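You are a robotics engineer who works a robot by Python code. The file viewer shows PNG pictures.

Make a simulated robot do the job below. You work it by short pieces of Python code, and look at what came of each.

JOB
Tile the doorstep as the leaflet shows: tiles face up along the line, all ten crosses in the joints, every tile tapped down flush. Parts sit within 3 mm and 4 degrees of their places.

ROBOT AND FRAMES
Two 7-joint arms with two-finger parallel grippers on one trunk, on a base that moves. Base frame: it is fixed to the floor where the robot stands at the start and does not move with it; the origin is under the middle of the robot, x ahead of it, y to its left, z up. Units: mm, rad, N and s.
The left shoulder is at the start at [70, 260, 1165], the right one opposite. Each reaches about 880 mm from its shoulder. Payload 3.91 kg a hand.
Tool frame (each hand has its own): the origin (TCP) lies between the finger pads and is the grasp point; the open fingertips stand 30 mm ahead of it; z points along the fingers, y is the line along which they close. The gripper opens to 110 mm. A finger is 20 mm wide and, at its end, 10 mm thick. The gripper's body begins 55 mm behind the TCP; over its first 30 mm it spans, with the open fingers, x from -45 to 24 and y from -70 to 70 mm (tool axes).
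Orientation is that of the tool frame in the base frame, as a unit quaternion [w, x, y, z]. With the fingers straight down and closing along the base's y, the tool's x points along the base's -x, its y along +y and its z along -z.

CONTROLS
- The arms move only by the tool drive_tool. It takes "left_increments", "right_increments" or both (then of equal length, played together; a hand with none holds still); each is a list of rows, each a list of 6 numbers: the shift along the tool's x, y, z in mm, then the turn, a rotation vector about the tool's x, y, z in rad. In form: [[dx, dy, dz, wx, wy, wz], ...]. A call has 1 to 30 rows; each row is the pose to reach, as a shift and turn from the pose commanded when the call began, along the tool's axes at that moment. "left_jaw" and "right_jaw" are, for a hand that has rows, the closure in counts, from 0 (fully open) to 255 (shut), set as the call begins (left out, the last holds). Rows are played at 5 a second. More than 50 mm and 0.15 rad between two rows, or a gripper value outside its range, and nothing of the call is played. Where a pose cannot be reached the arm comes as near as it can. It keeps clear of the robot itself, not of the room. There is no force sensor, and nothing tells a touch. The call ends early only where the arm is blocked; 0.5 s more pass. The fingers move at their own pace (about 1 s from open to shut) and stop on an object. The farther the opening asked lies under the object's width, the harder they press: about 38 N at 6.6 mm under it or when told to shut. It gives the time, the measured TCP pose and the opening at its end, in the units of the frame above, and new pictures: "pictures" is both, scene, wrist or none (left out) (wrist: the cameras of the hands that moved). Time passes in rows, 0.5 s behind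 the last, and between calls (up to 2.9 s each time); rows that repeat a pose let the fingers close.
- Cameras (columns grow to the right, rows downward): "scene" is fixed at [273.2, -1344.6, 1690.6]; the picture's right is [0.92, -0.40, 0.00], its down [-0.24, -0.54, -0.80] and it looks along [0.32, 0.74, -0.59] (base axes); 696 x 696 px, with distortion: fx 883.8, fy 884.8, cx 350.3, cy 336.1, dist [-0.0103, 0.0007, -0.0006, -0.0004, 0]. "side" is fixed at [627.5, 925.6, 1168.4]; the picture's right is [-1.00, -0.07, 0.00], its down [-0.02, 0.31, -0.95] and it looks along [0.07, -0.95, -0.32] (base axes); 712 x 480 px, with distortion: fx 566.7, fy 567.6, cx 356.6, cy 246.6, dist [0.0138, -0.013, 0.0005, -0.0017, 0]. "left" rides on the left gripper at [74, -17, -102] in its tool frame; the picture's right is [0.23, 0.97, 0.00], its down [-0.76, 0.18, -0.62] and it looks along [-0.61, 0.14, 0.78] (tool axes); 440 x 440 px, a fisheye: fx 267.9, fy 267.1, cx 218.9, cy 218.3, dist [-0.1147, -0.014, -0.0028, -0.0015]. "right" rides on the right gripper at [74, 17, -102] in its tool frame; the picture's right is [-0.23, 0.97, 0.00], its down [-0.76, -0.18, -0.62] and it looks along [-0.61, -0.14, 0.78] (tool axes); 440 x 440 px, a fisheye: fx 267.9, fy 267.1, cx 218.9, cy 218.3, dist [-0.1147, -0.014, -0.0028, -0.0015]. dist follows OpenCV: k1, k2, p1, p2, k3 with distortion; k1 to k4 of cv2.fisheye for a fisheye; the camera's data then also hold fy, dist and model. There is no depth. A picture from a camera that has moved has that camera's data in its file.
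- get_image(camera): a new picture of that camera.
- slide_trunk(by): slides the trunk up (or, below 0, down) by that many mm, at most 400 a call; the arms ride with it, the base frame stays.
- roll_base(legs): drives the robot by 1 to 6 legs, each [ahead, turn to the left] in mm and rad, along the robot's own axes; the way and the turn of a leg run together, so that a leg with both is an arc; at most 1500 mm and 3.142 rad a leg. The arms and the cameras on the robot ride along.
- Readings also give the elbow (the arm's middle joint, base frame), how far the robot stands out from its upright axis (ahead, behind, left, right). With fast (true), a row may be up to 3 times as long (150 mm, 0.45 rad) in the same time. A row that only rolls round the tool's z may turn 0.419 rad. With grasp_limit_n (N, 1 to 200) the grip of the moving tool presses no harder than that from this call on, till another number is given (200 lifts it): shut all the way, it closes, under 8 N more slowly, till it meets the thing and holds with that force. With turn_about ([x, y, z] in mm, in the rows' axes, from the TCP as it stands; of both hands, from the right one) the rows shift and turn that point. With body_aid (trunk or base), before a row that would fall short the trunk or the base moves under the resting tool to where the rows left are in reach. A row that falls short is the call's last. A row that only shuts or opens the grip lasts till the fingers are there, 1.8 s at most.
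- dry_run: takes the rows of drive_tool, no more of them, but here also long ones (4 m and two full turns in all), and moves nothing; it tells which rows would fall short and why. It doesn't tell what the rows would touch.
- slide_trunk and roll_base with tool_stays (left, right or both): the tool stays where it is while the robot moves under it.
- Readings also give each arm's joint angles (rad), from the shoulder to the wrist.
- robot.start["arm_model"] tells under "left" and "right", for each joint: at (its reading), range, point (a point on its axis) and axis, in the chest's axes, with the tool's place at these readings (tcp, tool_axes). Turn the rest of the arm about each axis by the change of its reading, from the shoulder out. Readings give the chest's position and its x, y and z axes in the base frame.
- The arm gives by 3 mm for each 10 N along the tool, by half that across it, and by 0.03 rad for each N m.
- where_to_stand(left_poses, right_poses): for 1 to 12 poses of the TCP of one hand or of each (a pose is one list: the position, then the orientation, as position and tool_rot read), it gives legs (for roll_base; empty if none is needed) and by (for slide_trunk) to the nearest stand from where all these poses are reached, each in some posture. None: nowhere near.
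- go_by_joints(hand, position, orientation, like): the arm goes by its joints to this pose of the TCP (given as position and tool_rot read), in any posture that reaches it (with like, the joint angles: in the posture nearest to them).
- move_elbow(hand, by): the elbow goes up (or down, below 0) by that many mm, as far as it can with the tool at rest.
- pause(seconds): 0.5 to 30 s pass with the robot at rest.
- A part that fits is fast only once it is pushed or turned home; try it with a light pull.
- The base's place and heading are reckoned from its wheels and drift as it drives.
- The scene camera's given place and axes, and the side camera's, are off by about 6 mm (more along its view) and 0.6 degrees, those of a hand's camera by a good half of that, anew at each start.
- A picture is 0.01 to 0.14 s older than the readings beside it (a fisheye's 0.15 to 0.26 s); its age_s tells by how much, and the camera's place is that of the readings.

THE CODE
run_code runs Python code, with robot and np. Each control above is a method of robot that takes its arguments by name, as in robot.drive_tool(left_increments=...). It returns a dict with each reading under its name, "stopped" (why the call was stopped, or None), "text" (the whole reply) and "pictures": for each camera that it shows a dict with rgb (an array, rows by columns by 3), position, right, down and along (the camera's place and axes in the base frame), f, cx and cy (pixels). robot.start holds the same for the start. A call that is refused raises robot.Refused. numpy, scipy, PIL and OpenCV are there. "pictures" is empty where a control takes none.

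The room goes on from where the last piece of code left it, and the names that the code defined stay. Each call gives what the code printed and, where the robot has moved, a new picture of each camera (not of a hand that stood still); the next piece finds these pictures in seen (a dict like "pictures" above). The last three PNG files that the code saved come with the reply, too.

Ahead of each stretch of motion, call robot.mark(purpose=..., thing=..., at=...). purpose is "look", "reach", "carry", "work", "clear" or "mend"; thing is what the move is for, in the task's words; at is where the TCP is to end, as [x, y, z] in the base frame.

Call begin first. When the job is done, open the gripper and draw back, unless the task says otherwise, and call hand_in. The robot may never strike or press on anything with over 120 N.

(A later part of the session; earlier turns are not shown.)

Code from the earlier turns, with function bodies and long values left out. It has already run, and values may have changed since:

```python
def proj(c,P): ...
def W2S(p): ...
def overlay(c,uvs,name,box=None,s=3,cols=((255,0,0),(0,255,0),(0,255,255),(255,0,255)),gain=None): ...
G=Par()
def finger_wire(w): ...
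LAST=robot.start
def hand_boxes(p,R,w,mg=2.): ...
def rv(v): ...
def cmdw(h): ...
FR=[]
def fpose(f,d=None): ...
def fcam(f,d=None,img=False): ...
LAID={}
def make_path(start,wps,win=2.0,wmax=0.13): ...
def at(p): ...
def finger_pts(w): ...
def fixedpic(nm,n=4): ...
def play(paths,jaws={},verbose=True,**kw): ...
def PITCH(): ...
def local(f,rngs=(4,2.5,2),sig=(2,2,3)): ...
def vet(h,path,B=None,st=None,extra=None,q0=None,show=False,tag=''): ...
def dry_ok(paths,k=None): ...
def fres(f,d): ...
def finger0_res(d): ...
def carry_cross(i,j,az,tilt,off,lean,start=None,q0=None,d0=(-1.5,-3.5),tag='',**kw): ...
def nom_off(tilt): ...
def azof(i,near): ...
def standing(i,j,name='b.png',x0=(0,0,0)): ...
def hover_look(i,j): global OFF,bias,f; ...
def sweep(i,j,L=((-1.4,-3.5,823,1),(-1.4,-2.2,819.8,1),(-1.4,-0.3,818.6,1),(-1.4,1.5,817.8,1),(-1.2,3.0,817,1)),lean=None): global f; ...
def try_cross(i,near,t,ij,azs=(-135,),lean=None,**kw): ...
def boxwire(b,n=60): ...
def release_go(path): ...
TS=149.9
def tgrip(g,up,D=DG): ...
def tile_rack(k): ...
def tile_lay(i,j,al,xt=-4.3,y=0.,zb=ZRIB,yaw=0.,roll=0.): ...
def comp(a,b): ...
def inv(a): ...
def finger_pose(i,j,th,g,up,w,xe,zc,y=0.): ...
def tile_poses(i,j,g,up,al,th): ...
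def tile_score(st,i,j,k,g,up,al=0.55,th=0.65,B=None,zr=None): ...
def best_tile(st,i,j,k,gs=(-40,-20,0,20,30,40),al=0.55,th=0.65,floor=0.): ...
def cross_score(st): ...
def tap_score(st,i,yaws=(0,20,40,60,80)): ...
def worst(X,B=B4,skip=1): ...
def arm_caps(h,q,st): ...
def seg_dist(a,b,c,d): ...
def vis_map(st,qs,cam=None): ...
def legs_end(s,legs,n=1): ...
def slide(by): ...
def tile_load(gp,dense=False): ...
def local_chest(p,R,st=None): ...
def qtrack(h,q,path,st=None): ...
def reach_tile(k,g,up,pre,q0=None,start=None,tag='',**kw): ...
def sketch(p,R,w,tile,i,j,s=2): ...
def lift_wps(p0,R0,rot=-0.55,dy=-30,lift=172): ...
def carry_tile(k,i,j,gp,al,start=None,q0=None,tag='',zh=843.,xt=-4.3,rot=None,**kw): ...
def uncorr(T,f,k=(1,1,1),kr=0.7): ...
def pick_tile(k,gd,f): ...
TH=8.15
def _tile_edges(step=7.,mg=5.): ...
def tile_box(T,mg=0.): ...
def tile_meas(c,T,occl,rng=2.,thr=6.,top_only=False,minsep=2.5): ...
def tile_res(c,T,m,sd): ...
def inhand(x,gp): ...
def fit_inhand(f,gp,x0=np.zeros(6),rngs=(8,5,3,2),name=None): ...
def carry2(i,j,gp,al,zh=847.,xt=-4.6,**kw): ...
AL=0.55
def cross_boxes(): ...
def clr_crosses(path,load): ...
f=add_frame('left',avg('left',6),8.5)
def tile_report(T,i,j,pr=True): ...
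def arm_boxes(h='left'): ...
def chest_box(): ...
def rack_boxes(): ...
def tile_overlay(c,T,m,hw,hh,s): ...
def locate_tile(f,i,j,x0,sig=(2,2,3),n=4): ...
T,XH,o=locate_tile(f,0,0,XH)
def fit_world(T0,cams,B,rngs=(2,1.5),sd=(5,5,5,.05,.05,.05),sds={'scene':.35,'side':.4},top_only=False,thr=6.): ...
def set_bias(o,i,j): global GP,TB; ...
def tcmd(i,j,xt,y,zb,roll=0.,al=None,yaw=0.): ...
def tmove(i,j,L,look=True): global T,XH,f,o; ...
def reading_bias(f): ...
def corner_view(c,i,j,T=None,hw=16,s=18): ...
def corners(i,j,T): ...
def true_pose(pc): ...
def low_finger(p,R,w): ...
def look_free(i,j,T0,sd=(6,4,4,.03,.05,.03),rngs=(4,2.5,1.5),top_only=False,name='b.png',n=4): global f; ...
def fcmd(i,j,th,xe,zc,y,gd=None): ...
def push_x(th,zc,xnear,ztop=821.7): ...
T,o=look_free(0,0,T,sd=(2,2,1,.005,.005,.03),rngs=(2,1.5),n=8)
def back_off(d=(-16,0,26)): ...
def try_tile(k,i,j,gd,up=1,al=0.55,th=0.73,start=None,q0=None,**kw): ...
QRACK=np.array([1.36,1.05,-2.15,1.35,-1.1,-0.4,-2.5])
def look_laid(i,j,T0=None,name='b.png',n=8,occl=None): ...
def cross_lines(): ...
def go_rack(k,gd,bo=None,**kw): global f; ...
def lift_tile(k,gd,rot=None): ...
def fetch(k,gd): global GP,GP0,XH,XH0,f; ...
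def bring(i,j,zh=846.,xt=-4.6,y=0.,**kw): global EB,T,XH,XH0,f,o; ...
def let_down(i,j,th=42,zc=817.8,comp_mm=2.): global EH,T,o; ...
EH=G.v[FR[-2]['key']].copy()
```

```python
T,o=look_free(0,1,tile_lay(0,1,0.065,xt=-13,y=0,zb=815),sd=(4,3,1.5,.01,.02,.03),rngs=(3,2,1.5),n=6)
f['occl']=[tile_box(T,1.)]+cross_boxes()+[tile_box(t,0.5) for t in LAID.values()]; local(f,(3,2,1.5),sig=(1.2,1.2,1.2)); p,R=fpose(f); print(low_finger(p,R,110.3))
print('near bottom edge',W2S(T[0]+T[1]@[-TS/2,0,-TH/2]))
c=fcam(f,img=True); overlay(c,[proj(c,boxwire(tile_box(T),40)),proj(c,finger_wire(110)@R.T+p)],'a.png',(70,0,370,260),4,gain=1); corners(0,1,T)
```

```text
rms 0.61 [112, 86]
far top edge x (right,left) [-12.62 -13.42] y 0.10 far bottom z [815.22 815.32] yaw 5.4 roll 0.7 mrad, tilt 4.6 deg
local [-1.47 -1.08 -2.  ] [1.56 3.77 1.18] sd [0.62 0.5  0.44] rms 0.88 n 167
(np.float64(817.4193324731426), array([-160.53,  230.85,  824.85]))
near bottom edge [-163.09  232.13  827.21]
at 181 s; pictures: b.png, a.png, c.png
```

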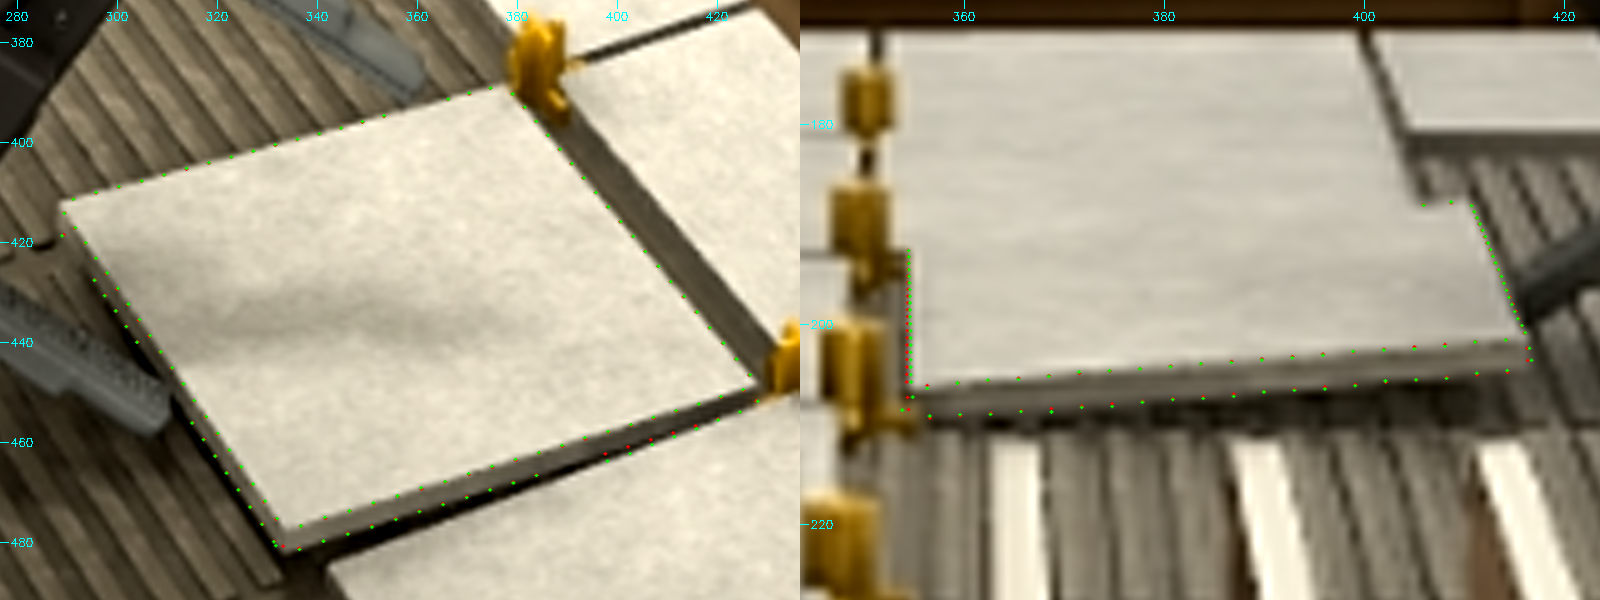

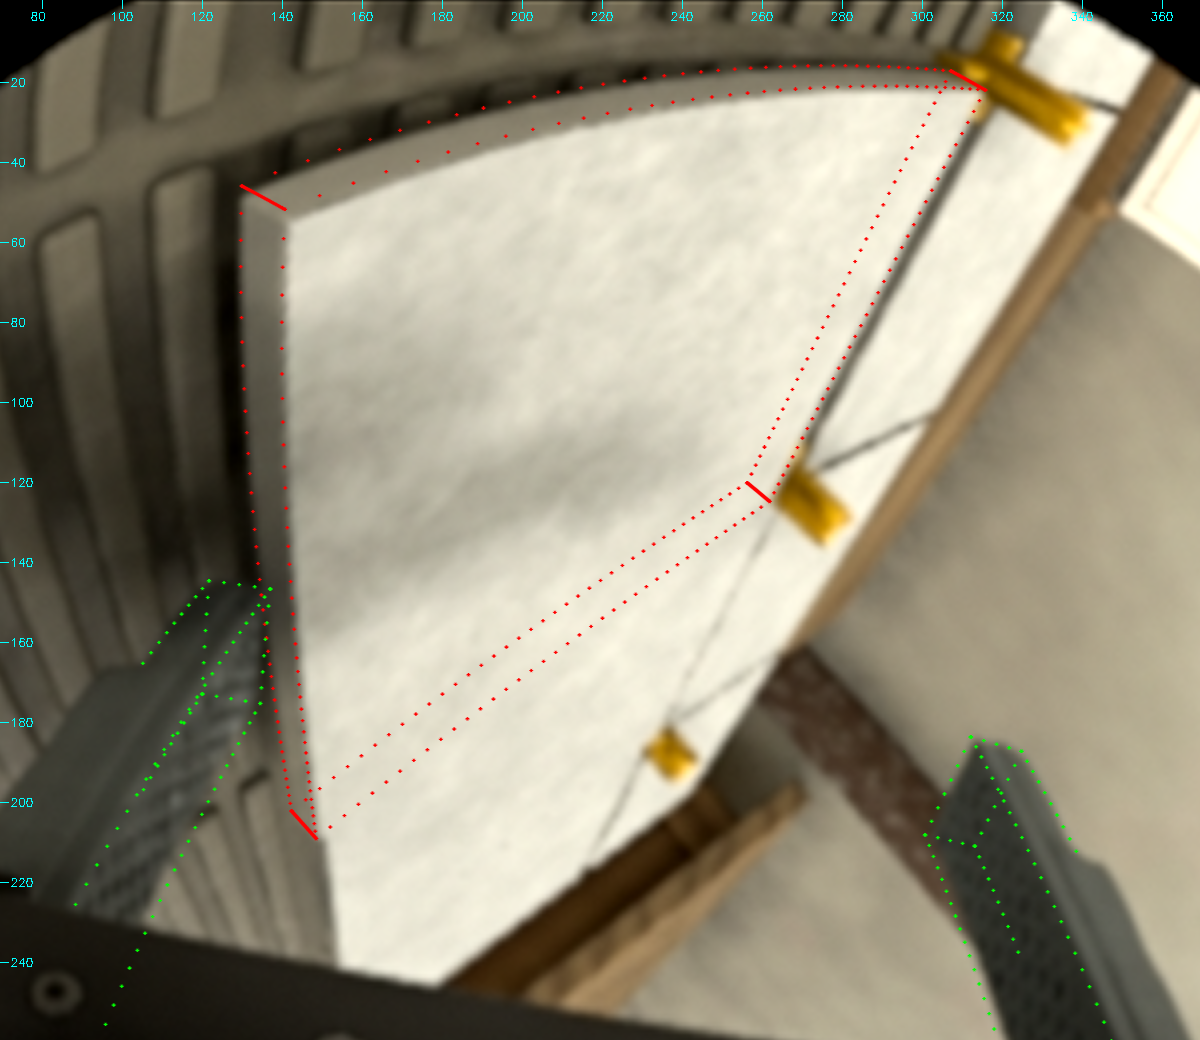

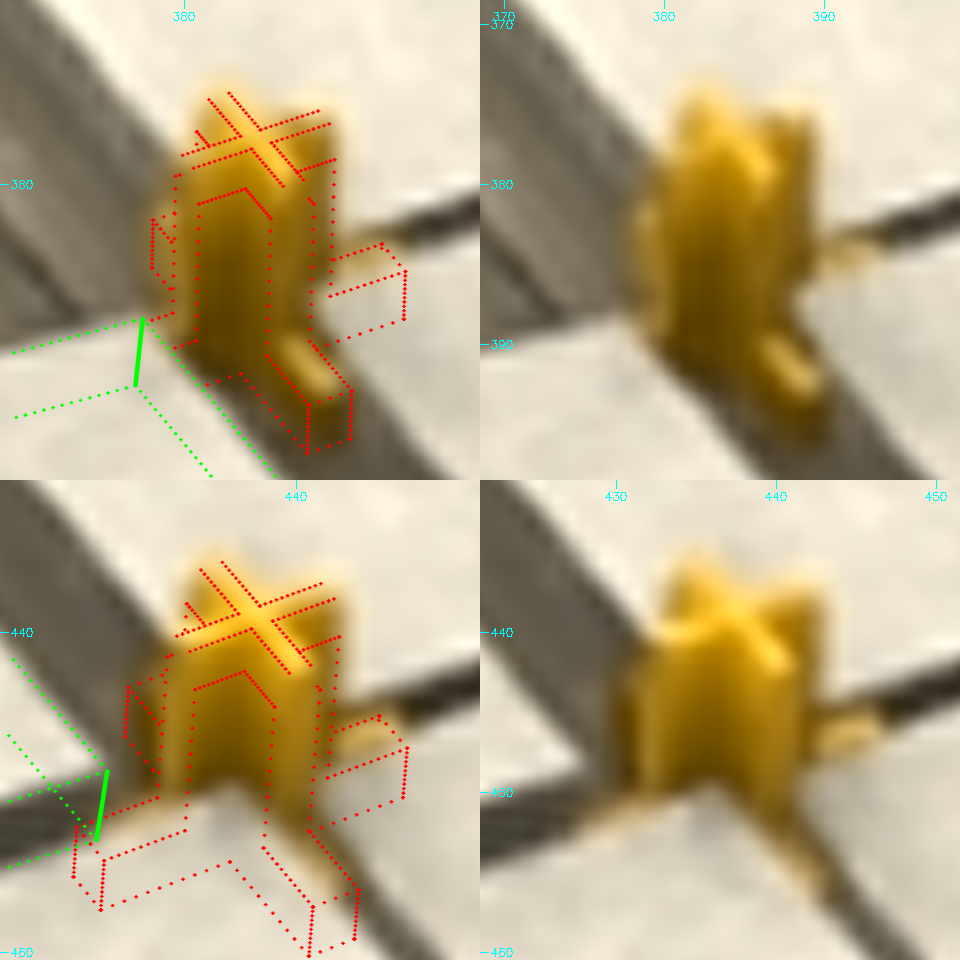

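```python
EH=G.v[f['key']].copy()
path=make_path(cmdw('left'),[(*fcmd(0,1,45,-154,817.6,-1.3),5),(*fcmd(0,1,48,-148.6,817.8,-0.8),4)],win=1.2)
path+=make_path(path[-1],[(*fcmd(0,1,50,-158.5,817.6,-0.8),5)],win=1.2)
vet('left',path,extra=finger_pts(110)); dry_ok({'left':path})
robot.mark(purpose='mend',thing='tile',at=at(path[-1][0])); r=play({'left':path})
def look_down(i,j,xt=-3.5):
    global T,o
    best=None
    cs={nm:fixedpic(nm,4) for nm in('scene','side')}; B=hand_boxes(*cmdw('left'),LAST['left_grip_width'],5.)+cross_boxes()+arm_boxes()[1:4]+[chest_box()]+rack_boxes()
    for al,x,z in [(0,xt-d,813.6) for d in(0,4,8)]+[(0.065,xt-d,815.2) for d in(0,4,8,12)]:
        T0=tile_lay(i,j,al,xt=x,zb=z); T1,ms,Q=fit_world(T0,cs,B,(2,1.5),(3,2,1,.005,.01,.02),top_only=True); r=np.concatenate([tile_res(cs[nm],T1,ms[nm],1.) for nm in cs]); sc_=(np.abs(r)<0.4).sum()
        if best is None or sc_>best[0]: best=(sc_,T1)
    T,o=look_free(i,j,best[1],sd=(2,2,1,.005,.01,.02),rngs=(2,1.5),top_only=True)
    f['occl']=[tile_box(T,1.)]+cross_boxes()+[tile_box(t,0.5) for k,t in LAID.items() if k!=(i,j)]; local(f,(3,2,1.5),sig=(1.2,1.2,1.2)); print(low_finger(*fpose(f),110.3))
look_down(0,1)
```

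```text
left 9 rows: joint margin 0.56@8, chest 97@0, arm-room 128@0, hand-room 51@0, load-room -1@0, miss 0.0 mm 0.000 rad end q [-0.05  0.54 -1.28  1.95  0.63 -0.67 -0.81] max dq 0.03
dry: every row is in reach
left t 183.5 err [-0.32  2.48 -0.75] mrad [-0.07 -0.45  4.35] w 109.6 q [-0.038, 0.543, -1.297, 1.955, 0.646, -0.672, -0.805] chest z 1418.1
rms 0.49 [56, 54]
far top edge x (right,left) [-3.31 -2.81] y 0.13 far bottom z [814.04 814.07] yaw -3.3 roll 0.3 mrad, tilt -0.1 deg
local [-0.43 -0.43 -0.83] [ 1.69 -5.61  1.61] sd [0.61 0.47 0.45] rms 0.92 n 144
(np.float64(818.4037133764928), array([-156.98,  232.58,  824.9 ]))
at 183 s; pictures: scene, left, side, b.png
```

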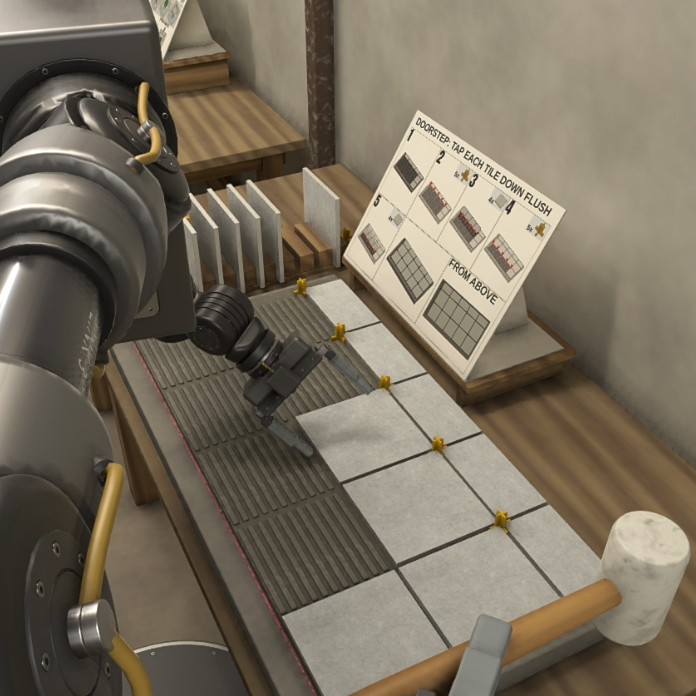

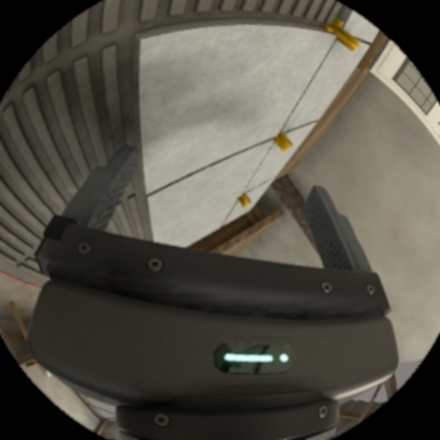

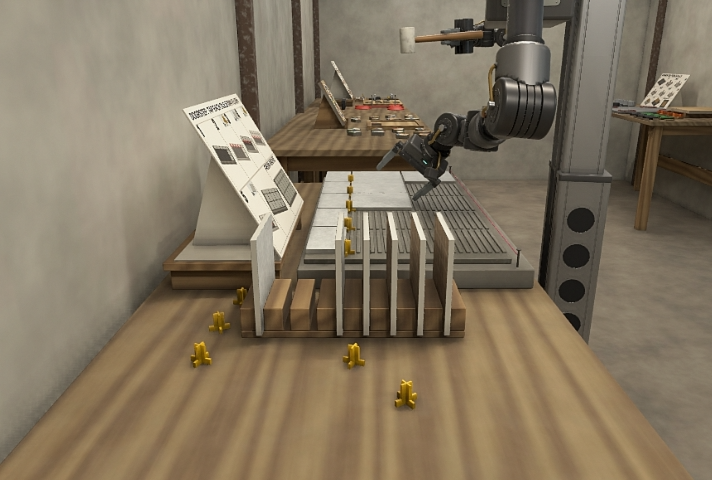

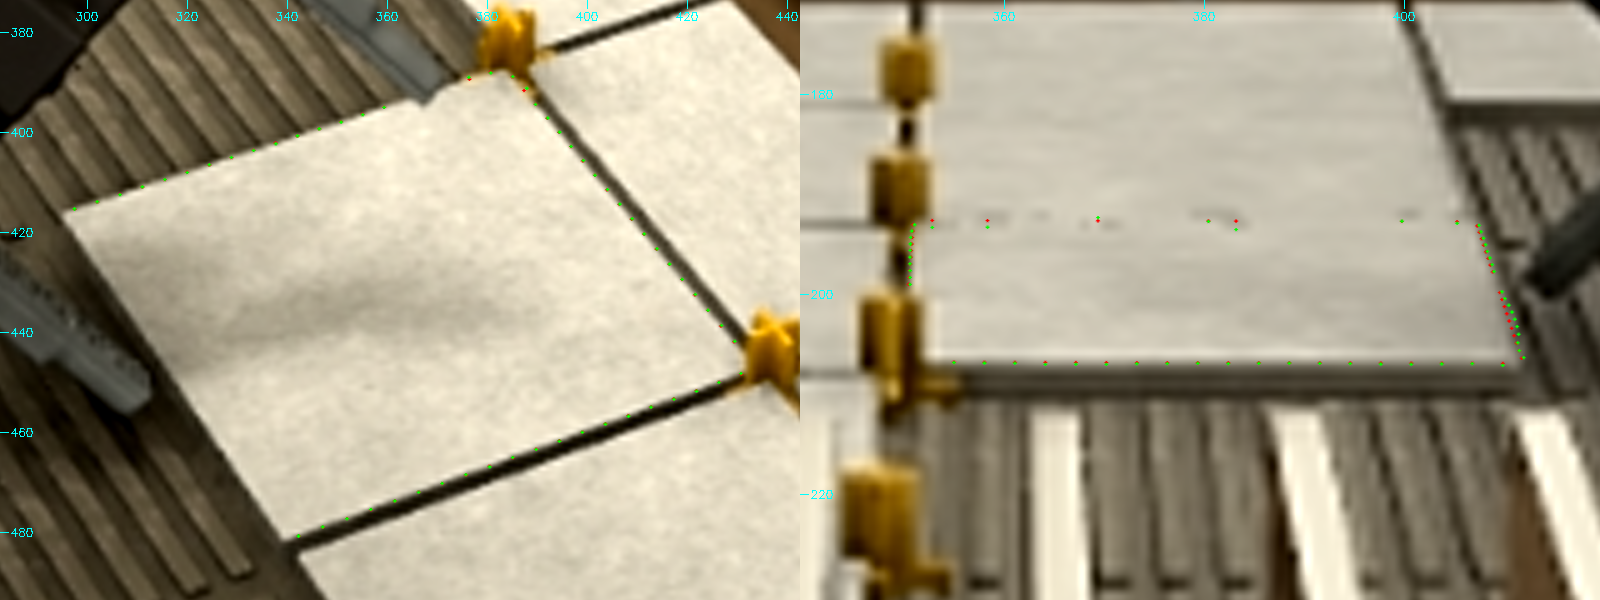

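```python
LAID[0,1]=T; bo=back_off((-10,0,30)); qb=qtrack('left',LAST['left_joint angles'],bo)[0][-1]; RES={}
for k,gd in((4,30),(4,22)): try_tile(k,0,2,gd,start=bo[-1],q0=qb,th=0.82,qg=QRACK,ntry=1,extraB=cross_lines())
```

```text
tile 4 g30 reach cost 0.43 left 29 rows: joint margin 0.15@26, chest 105@0, arm-room 151@4, hand-room 82@6, load-room 21@28, miss 0.0 mm 0.000 rad end q [ 1.    1.27 -1.6   1.57 -1.26 -0.62 -2.59] max dq 0.10
    hand at grip 33
    carry cost 0.61 left 34 rows: joint margin 0.01@6, chest 153@33, arm-room 121@0, hand-room 37@0, load-room -15@1, miss 0.0 mm 0.000 rad end q [-0.02  0.91 -1.59  2.01  1.04 -0.23 -0.84] max dq 0.19
      twist share 0.51, tile-room after the slot 22
    lay left 6 rows: joint margin 0.43@0, chest 99@0, arm-room 118@2, hand-room 50@3, load-room 99@0, miss 0.0 mm 0.000 rad end q [ 0.07  0.94 -1.6   1.99  0.79 -0.4  -0.56] max dq 0.09
tile 4 g22 reach cost 0.40 left 29 rows: joint margin 0.25@26, chest 105@0, arm-room 153@4, hand-room 78@7, load-room 22@28, miss 0.0 mm 0.000 rad end q [ 0.98  1.33 -1.56  1.55 -1.16 -0.48 -2.71] max dq 0.12
    hand at grip 41
    carry cost 0.59 left 33 rows: joint margin 0.03@6, chest 143@32, arm-room 133@0, hand-room 45@0, load-room -15@0, miss 0.0 mm 0.000 rad end q [-0.04  0.83 -1.6   2.04  1.21 -0.34 -0.99] max dq 0.19
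      twist share 0.50, tile-room after the slot 22
    lay left 6 rows: joint margin 0.26@0, chest 99@0, arm-room 125@2, hand-room 54@3, load-room 99@0, miss 0.0 mm 0.000 rad end q [ 0.05  0.86 -1.61  2.03  0.96 -0.57 -0.72] max dq 0.10
at 183 s; pictures: none, as the robot has not moved
```

```python
K,GD=4,25; go_rack(K,GD,bo); LAID[0,1]=look_laid(0,1,name='c.png'); assert np.abs(G.v[f['key']][:3]).max()<4
TB0=dict(xt=-1.4,y=-1.5,zb=-2.3,yaw=-0.006)
fetch(K,GD); QLAY=np.array([0,0.85,-1.6,2.0,1.0,-0.3,-0.9]); bring(0,2,y=0.5)
```

```text
cost 0.40 left 29 rows: joint margin 0.21@26, chest 105@0, arm-room 153@4, hand-room 76@7, load-room 21@28, miss 0.0 mm 0.000 rad end q [ 0.99  1.31 -1.58  1.56 -1.19 -0.53 -2.67] max dq 0.10
dry: every row is in reach
[28. 24. 20. 25. 31. 37. 41. 39. 38. 37. 38. 39. 42. 45. 40. 35. 40. 44. 57. 70. 69. 71. 67. 30. 26. 41. 40. 27. 21.]
left t 190.8 err [-0.31  0.51  1.02] mrad [-2.07 -0.55  1.39] w 24.8 q [0.96, 1.316, -1.532, 1.566, -1.206, -0.538, -2.672] chest z 1418.5
local [0.2  0.03 1.38] [-0.11 -0.25  2.17] sd [0.1  0.29 0.09] rms 0.30 n 162
rms 0.48 [59, 42]
far top edge x (right,left) [-3.36 -2.91] y 0.05 far bottom z [814.16 814.17] yaw -3.0 roll 0.1 mrad, tilt -0.1 deg
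left 4 rows: joint margin 0.26@3, chest 183@3, arm-room 121@3, hand-room 38@3, load-room 5@2, miss 0.0 mm 0.000 rad end q [ 0.87  1.23 -1.58  1.43 -1.05 -0.53 -2.74] max dq 0.06
left t 192.9 err [ 0.42 -0.78 -0.9 ] mrad [ 1.99 -0.2  -2.94] w 9.1 q [0.906, 1.232, -1.627, 1.435, -1.031, -0.524, -2.731] chest z 1418.3
local [ 0.4   1.05 -1.04] [ 1.73 -1.25 -2.88] sd [0.14 0.23 0.11] rms 0.31 n 66
grip [-72.41   5.14  -0.3 ] nominal [-74.14   6.15   0.  ] turn [ 4.39  1.2  -1.73]
left 9 rows: joint margin 0.05@8, chest 183@0, arm-room 127@0, hand-room 41@0, load-room -19@1, miss 0.0 mm 0.000 rad end q [ 1.23  1.55 -1.37  1.66 -1.42  0.03 -2.84] max dq 0.13
dry: every row is in reach
left t 195.2 err [ 0.59  0.11 -1.53] mrad [ 5.47  0.61 -2.52] w 9.1 q [1.194, 1.55, -1.33, 1.663, -1.422, 0.021, -2.838] chest z 1419.1
in hand [-5.71  2.04 -2.59] [28.33  1.3  -6.01] sd [0.68 0.36 0.2 ] [1.64 1.52 3.03] rms 1.36 n 78
cost 0.56 left 27 rows: joint margin 0.08@0, chest 147@26, arm-room 147@26, hand-room 81@26, load-room 31@26, miss 0.0 mm 0.000 rad end q [ 0.01  0.86 -1.66  2.04  1.19 -0.32 -0.93] max dq 0.20
twist 0.52 room 39 crosses [49. 50. 50. 50. 45. 30. 14.  9.]
dry: every row is in reach
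left t 201.4 err [-1.89  0.53 -0.35] mrad [2.19 2.19 0.31] w 9.1 q [0.031, 0.857, -1.691, 2.04, 1.21, -0.323, -0.935] chest z 1418.8
in hand [-2.78  1.13 -0.25] [ 1.36  1.5  -5.78] sd [0.68 0.36 0.17] [1.3  1.18 2.75] rms 0.58 n 81
hand error [-0.43 -0.04 -1.66] [ 6.1   7.93 -4.86] in hand [-2.28  0.96  0.05] [-2.4  -0.13 -2.44] rms 0.82 [94, 77] 50
far top edge x (right,left) [-2.5  -2.85] y 1.27 far bottom z [845.07 845.58] yaw 2.4 roll 3.4 mrad, tilt 31.8 deg
{'xt': 0.487, 'y': -0.745, 'zb': -2.9099, 'yaw': -0.0036, 'roll': 0.0034}
at 201 s; pictures: scene, left, side, c.png, b.png, a.png
```

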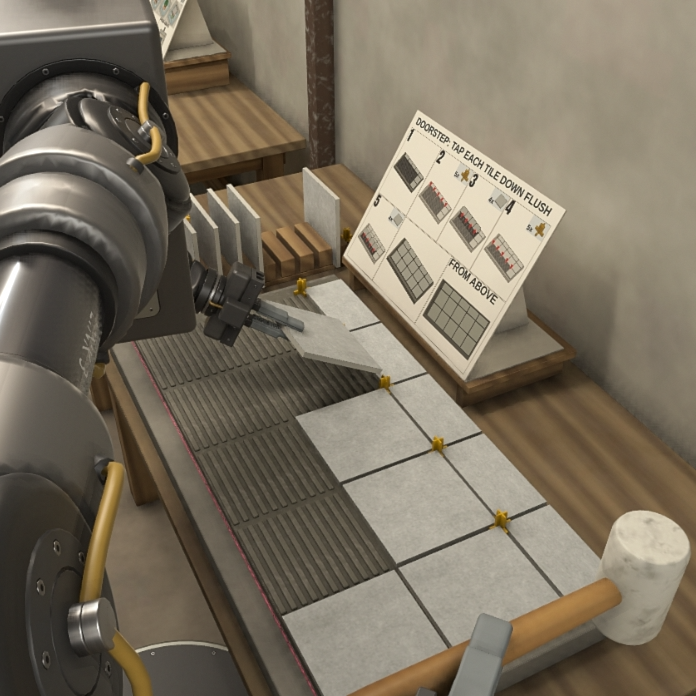

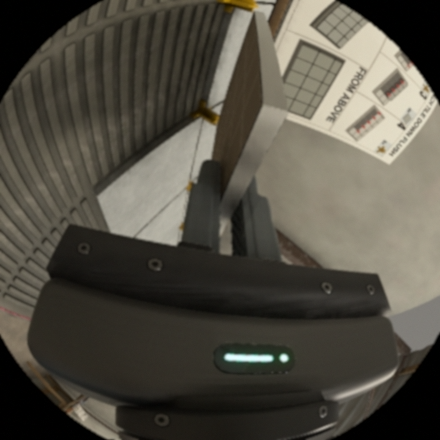

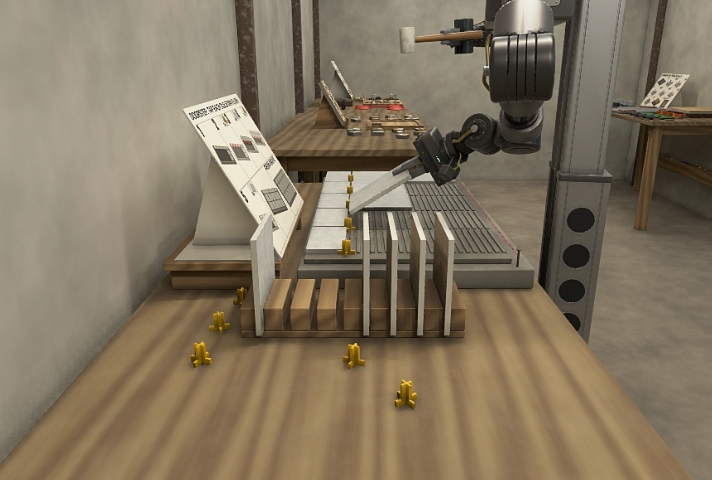

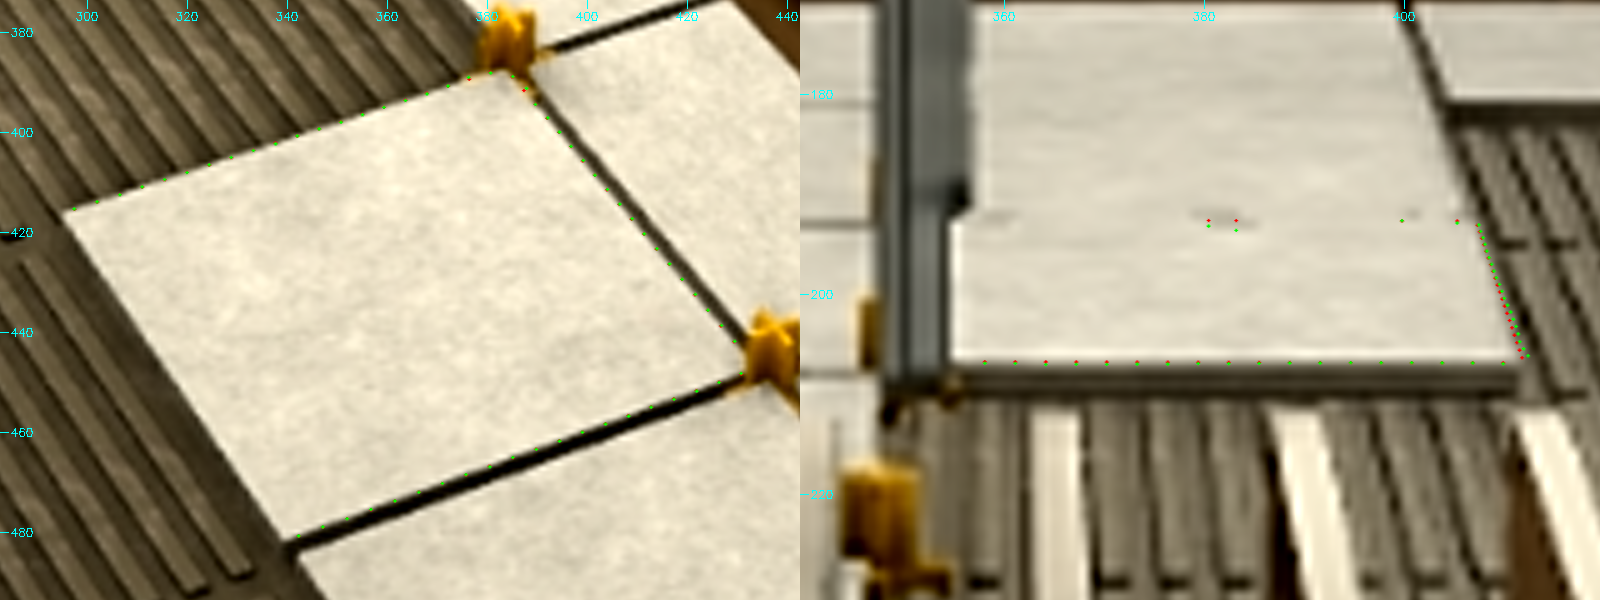

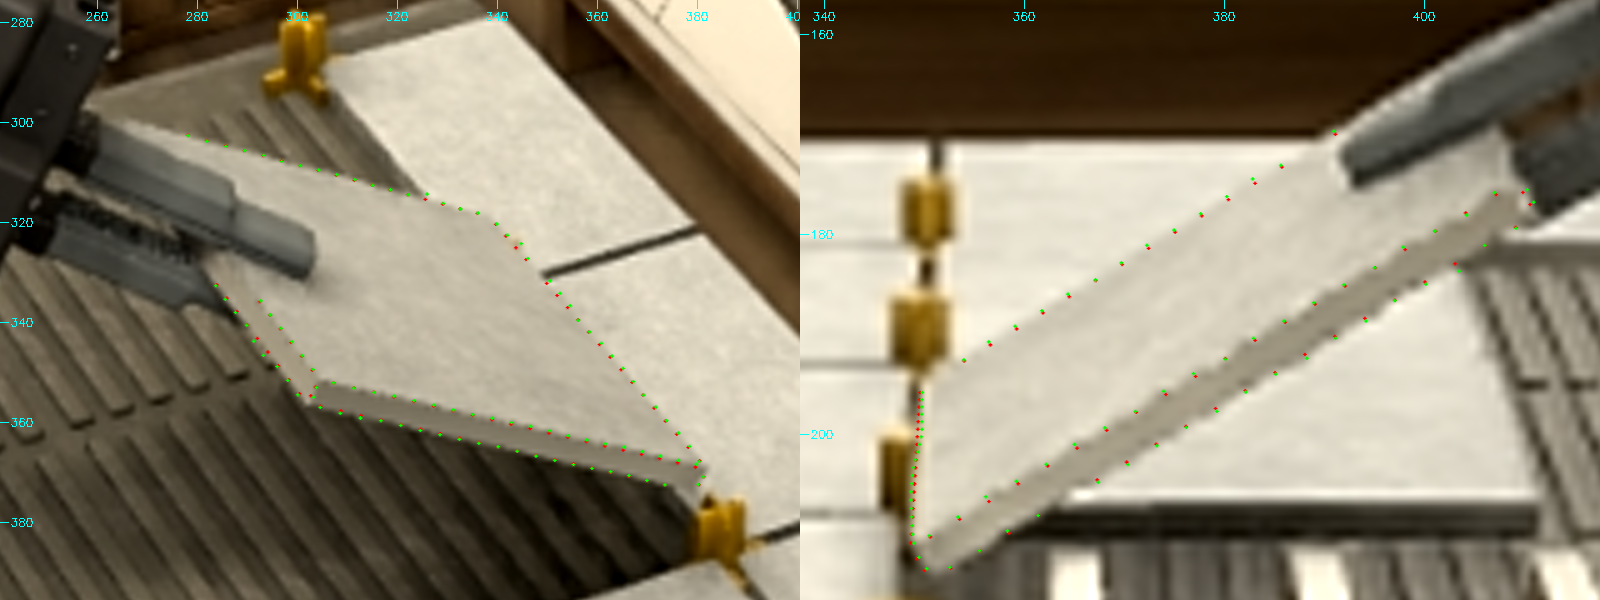

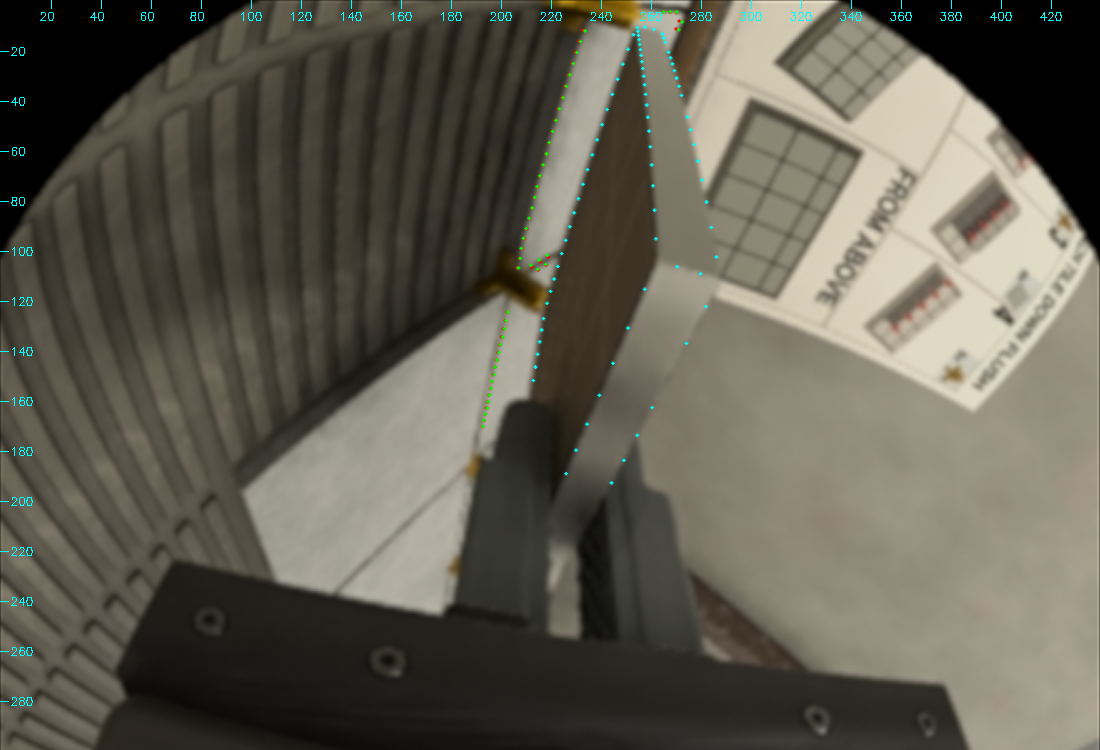

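```python
XH0=np.r_[XH[:2],-0.2,0.001,0.002,-0.002]
tmove(0,2,[(-4.2,0.9,842,0),(-4.9,0.7,837,0),(-4.9,0.7,830,0),(-4.6,0.6,824,0),(-4.5,0.5,821.5,0)]); corners(0,2,T)
```

```text
left t 202.7 err [-0.45  1.24 -1.34] mrad [ 6.23 -0.42  1.85] w 9.1 q [0.026, 0.824, -1.682, 1.937, 1.185, -0.298, -0.867] chest z 1418.8
hand error [ 0.1  -1.56 -2.12] [ 5.74 -5.22  1.35] in hand [-2.5   1.02 -0.23] [ 1.29  3.36 -4.78] rms 0.78 [95, 67] 16
far top edge x (right,left) [-3.43 -3.77] y -0.62 far bottom z [822.03 822.13] yaw 2.3 roll 0.6 mrad, tilt 31.3 deg
at 203 s; pictures: scene, left, side, b.png, a.png, c.png
```

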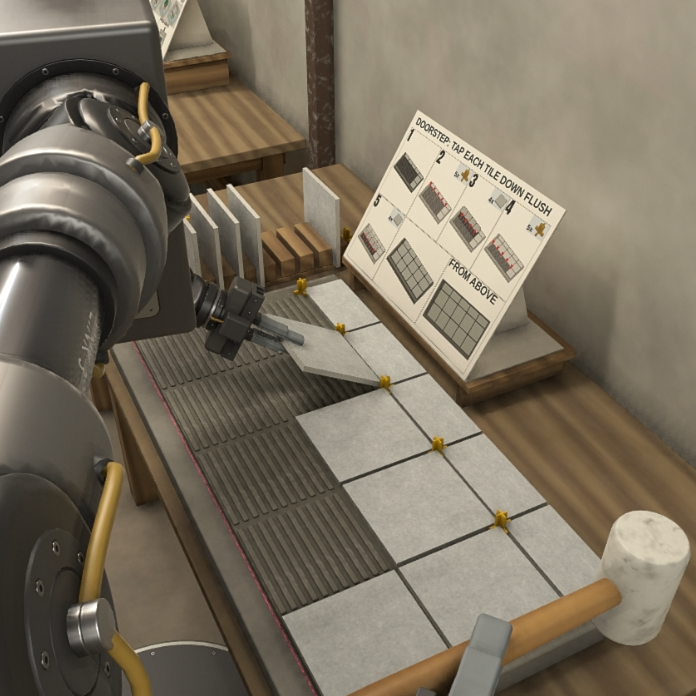

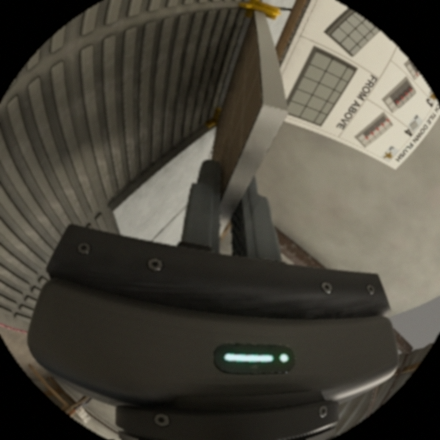

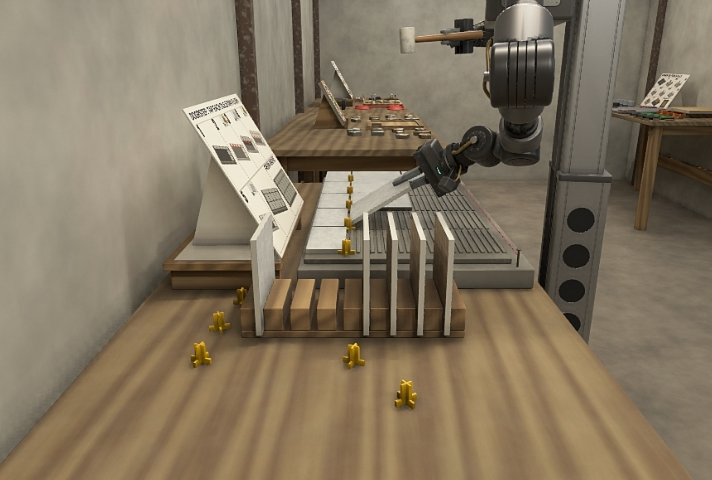

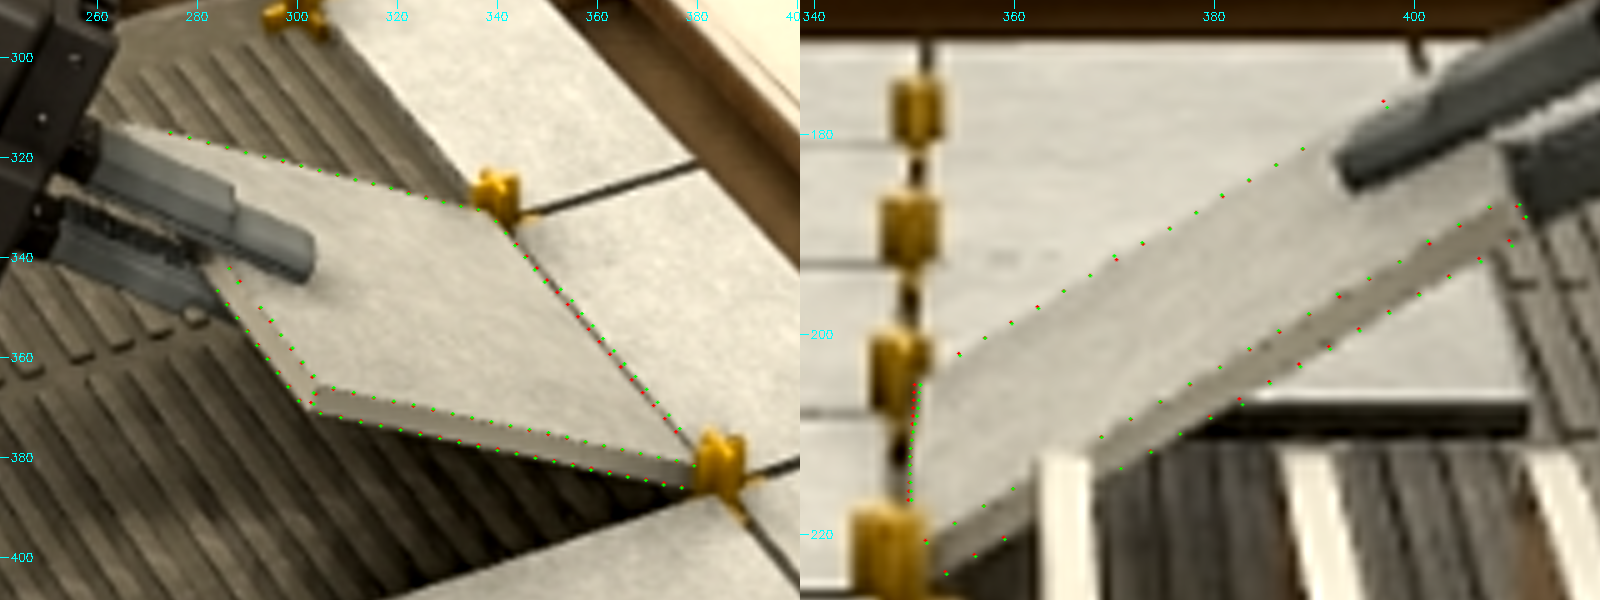

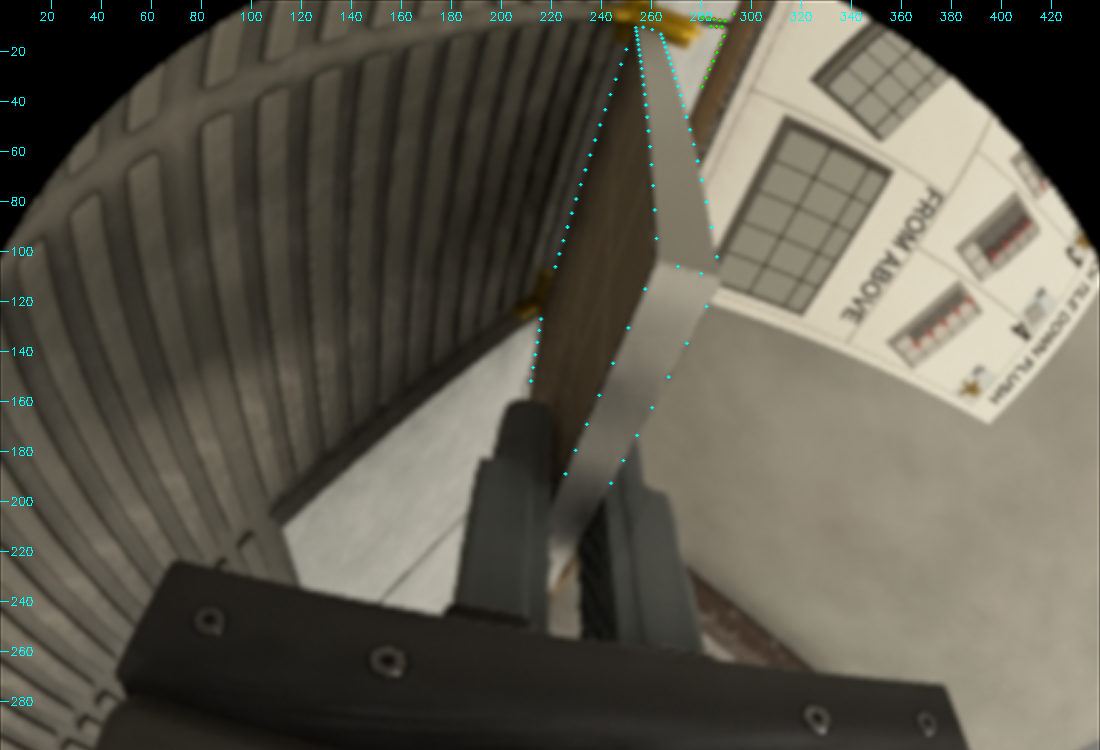

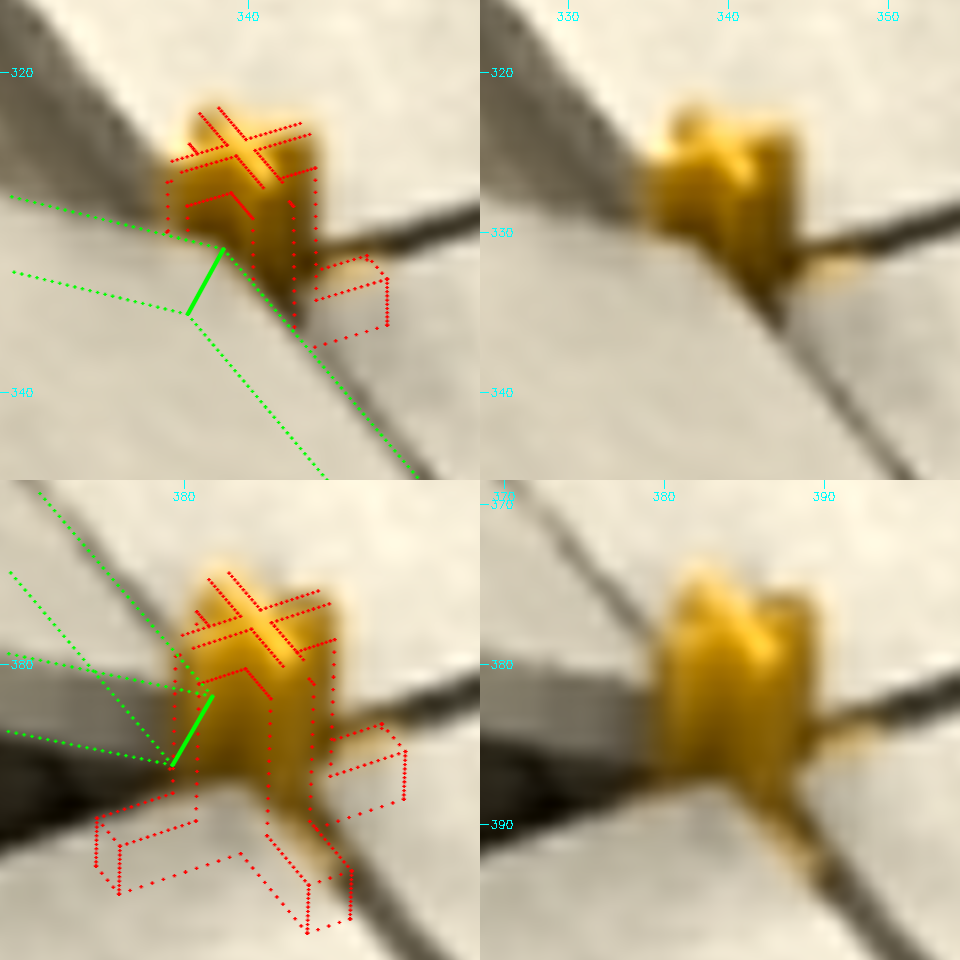

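```python
set_bias(o,0,2); tmove(0,2,[(-3.5,0.0,820,0),(-3.4,0.2,817,0),(-3.3,0.2,813.8,0)]); corners(0,2,T)
```

```text
{'xt': 1.3515, 'y': -1.8835, 'zb': -2.2649, 'yaw': -0.0014, 'roll': 0.004}
left t 203.8 err [-1.76  1.19 -2.29] mrad [  4.37 -15.09  -2.11] w 9.1 q [0.023, 0.817, -1.682, 1.892, 1.178, -0.269, -0.84] chest z 1418.9
hand error [-0.41 -0.8  -2.09] [  8.   -14.02  -3.75] in hand [-2.52  0.96 -0.13] [ 0.16  0.81 -5.21] rms 0.56 [94, 62] 18
far top edge x (right,left) [-3.27 -2.53] y 0.38 far bottom z [815.2  815.28] yaw -4.9 roll 0.5 mrad, tilt 30.6 deg
at 204 s; pictures: scene, left, side, b.png, a.png, c.png
```

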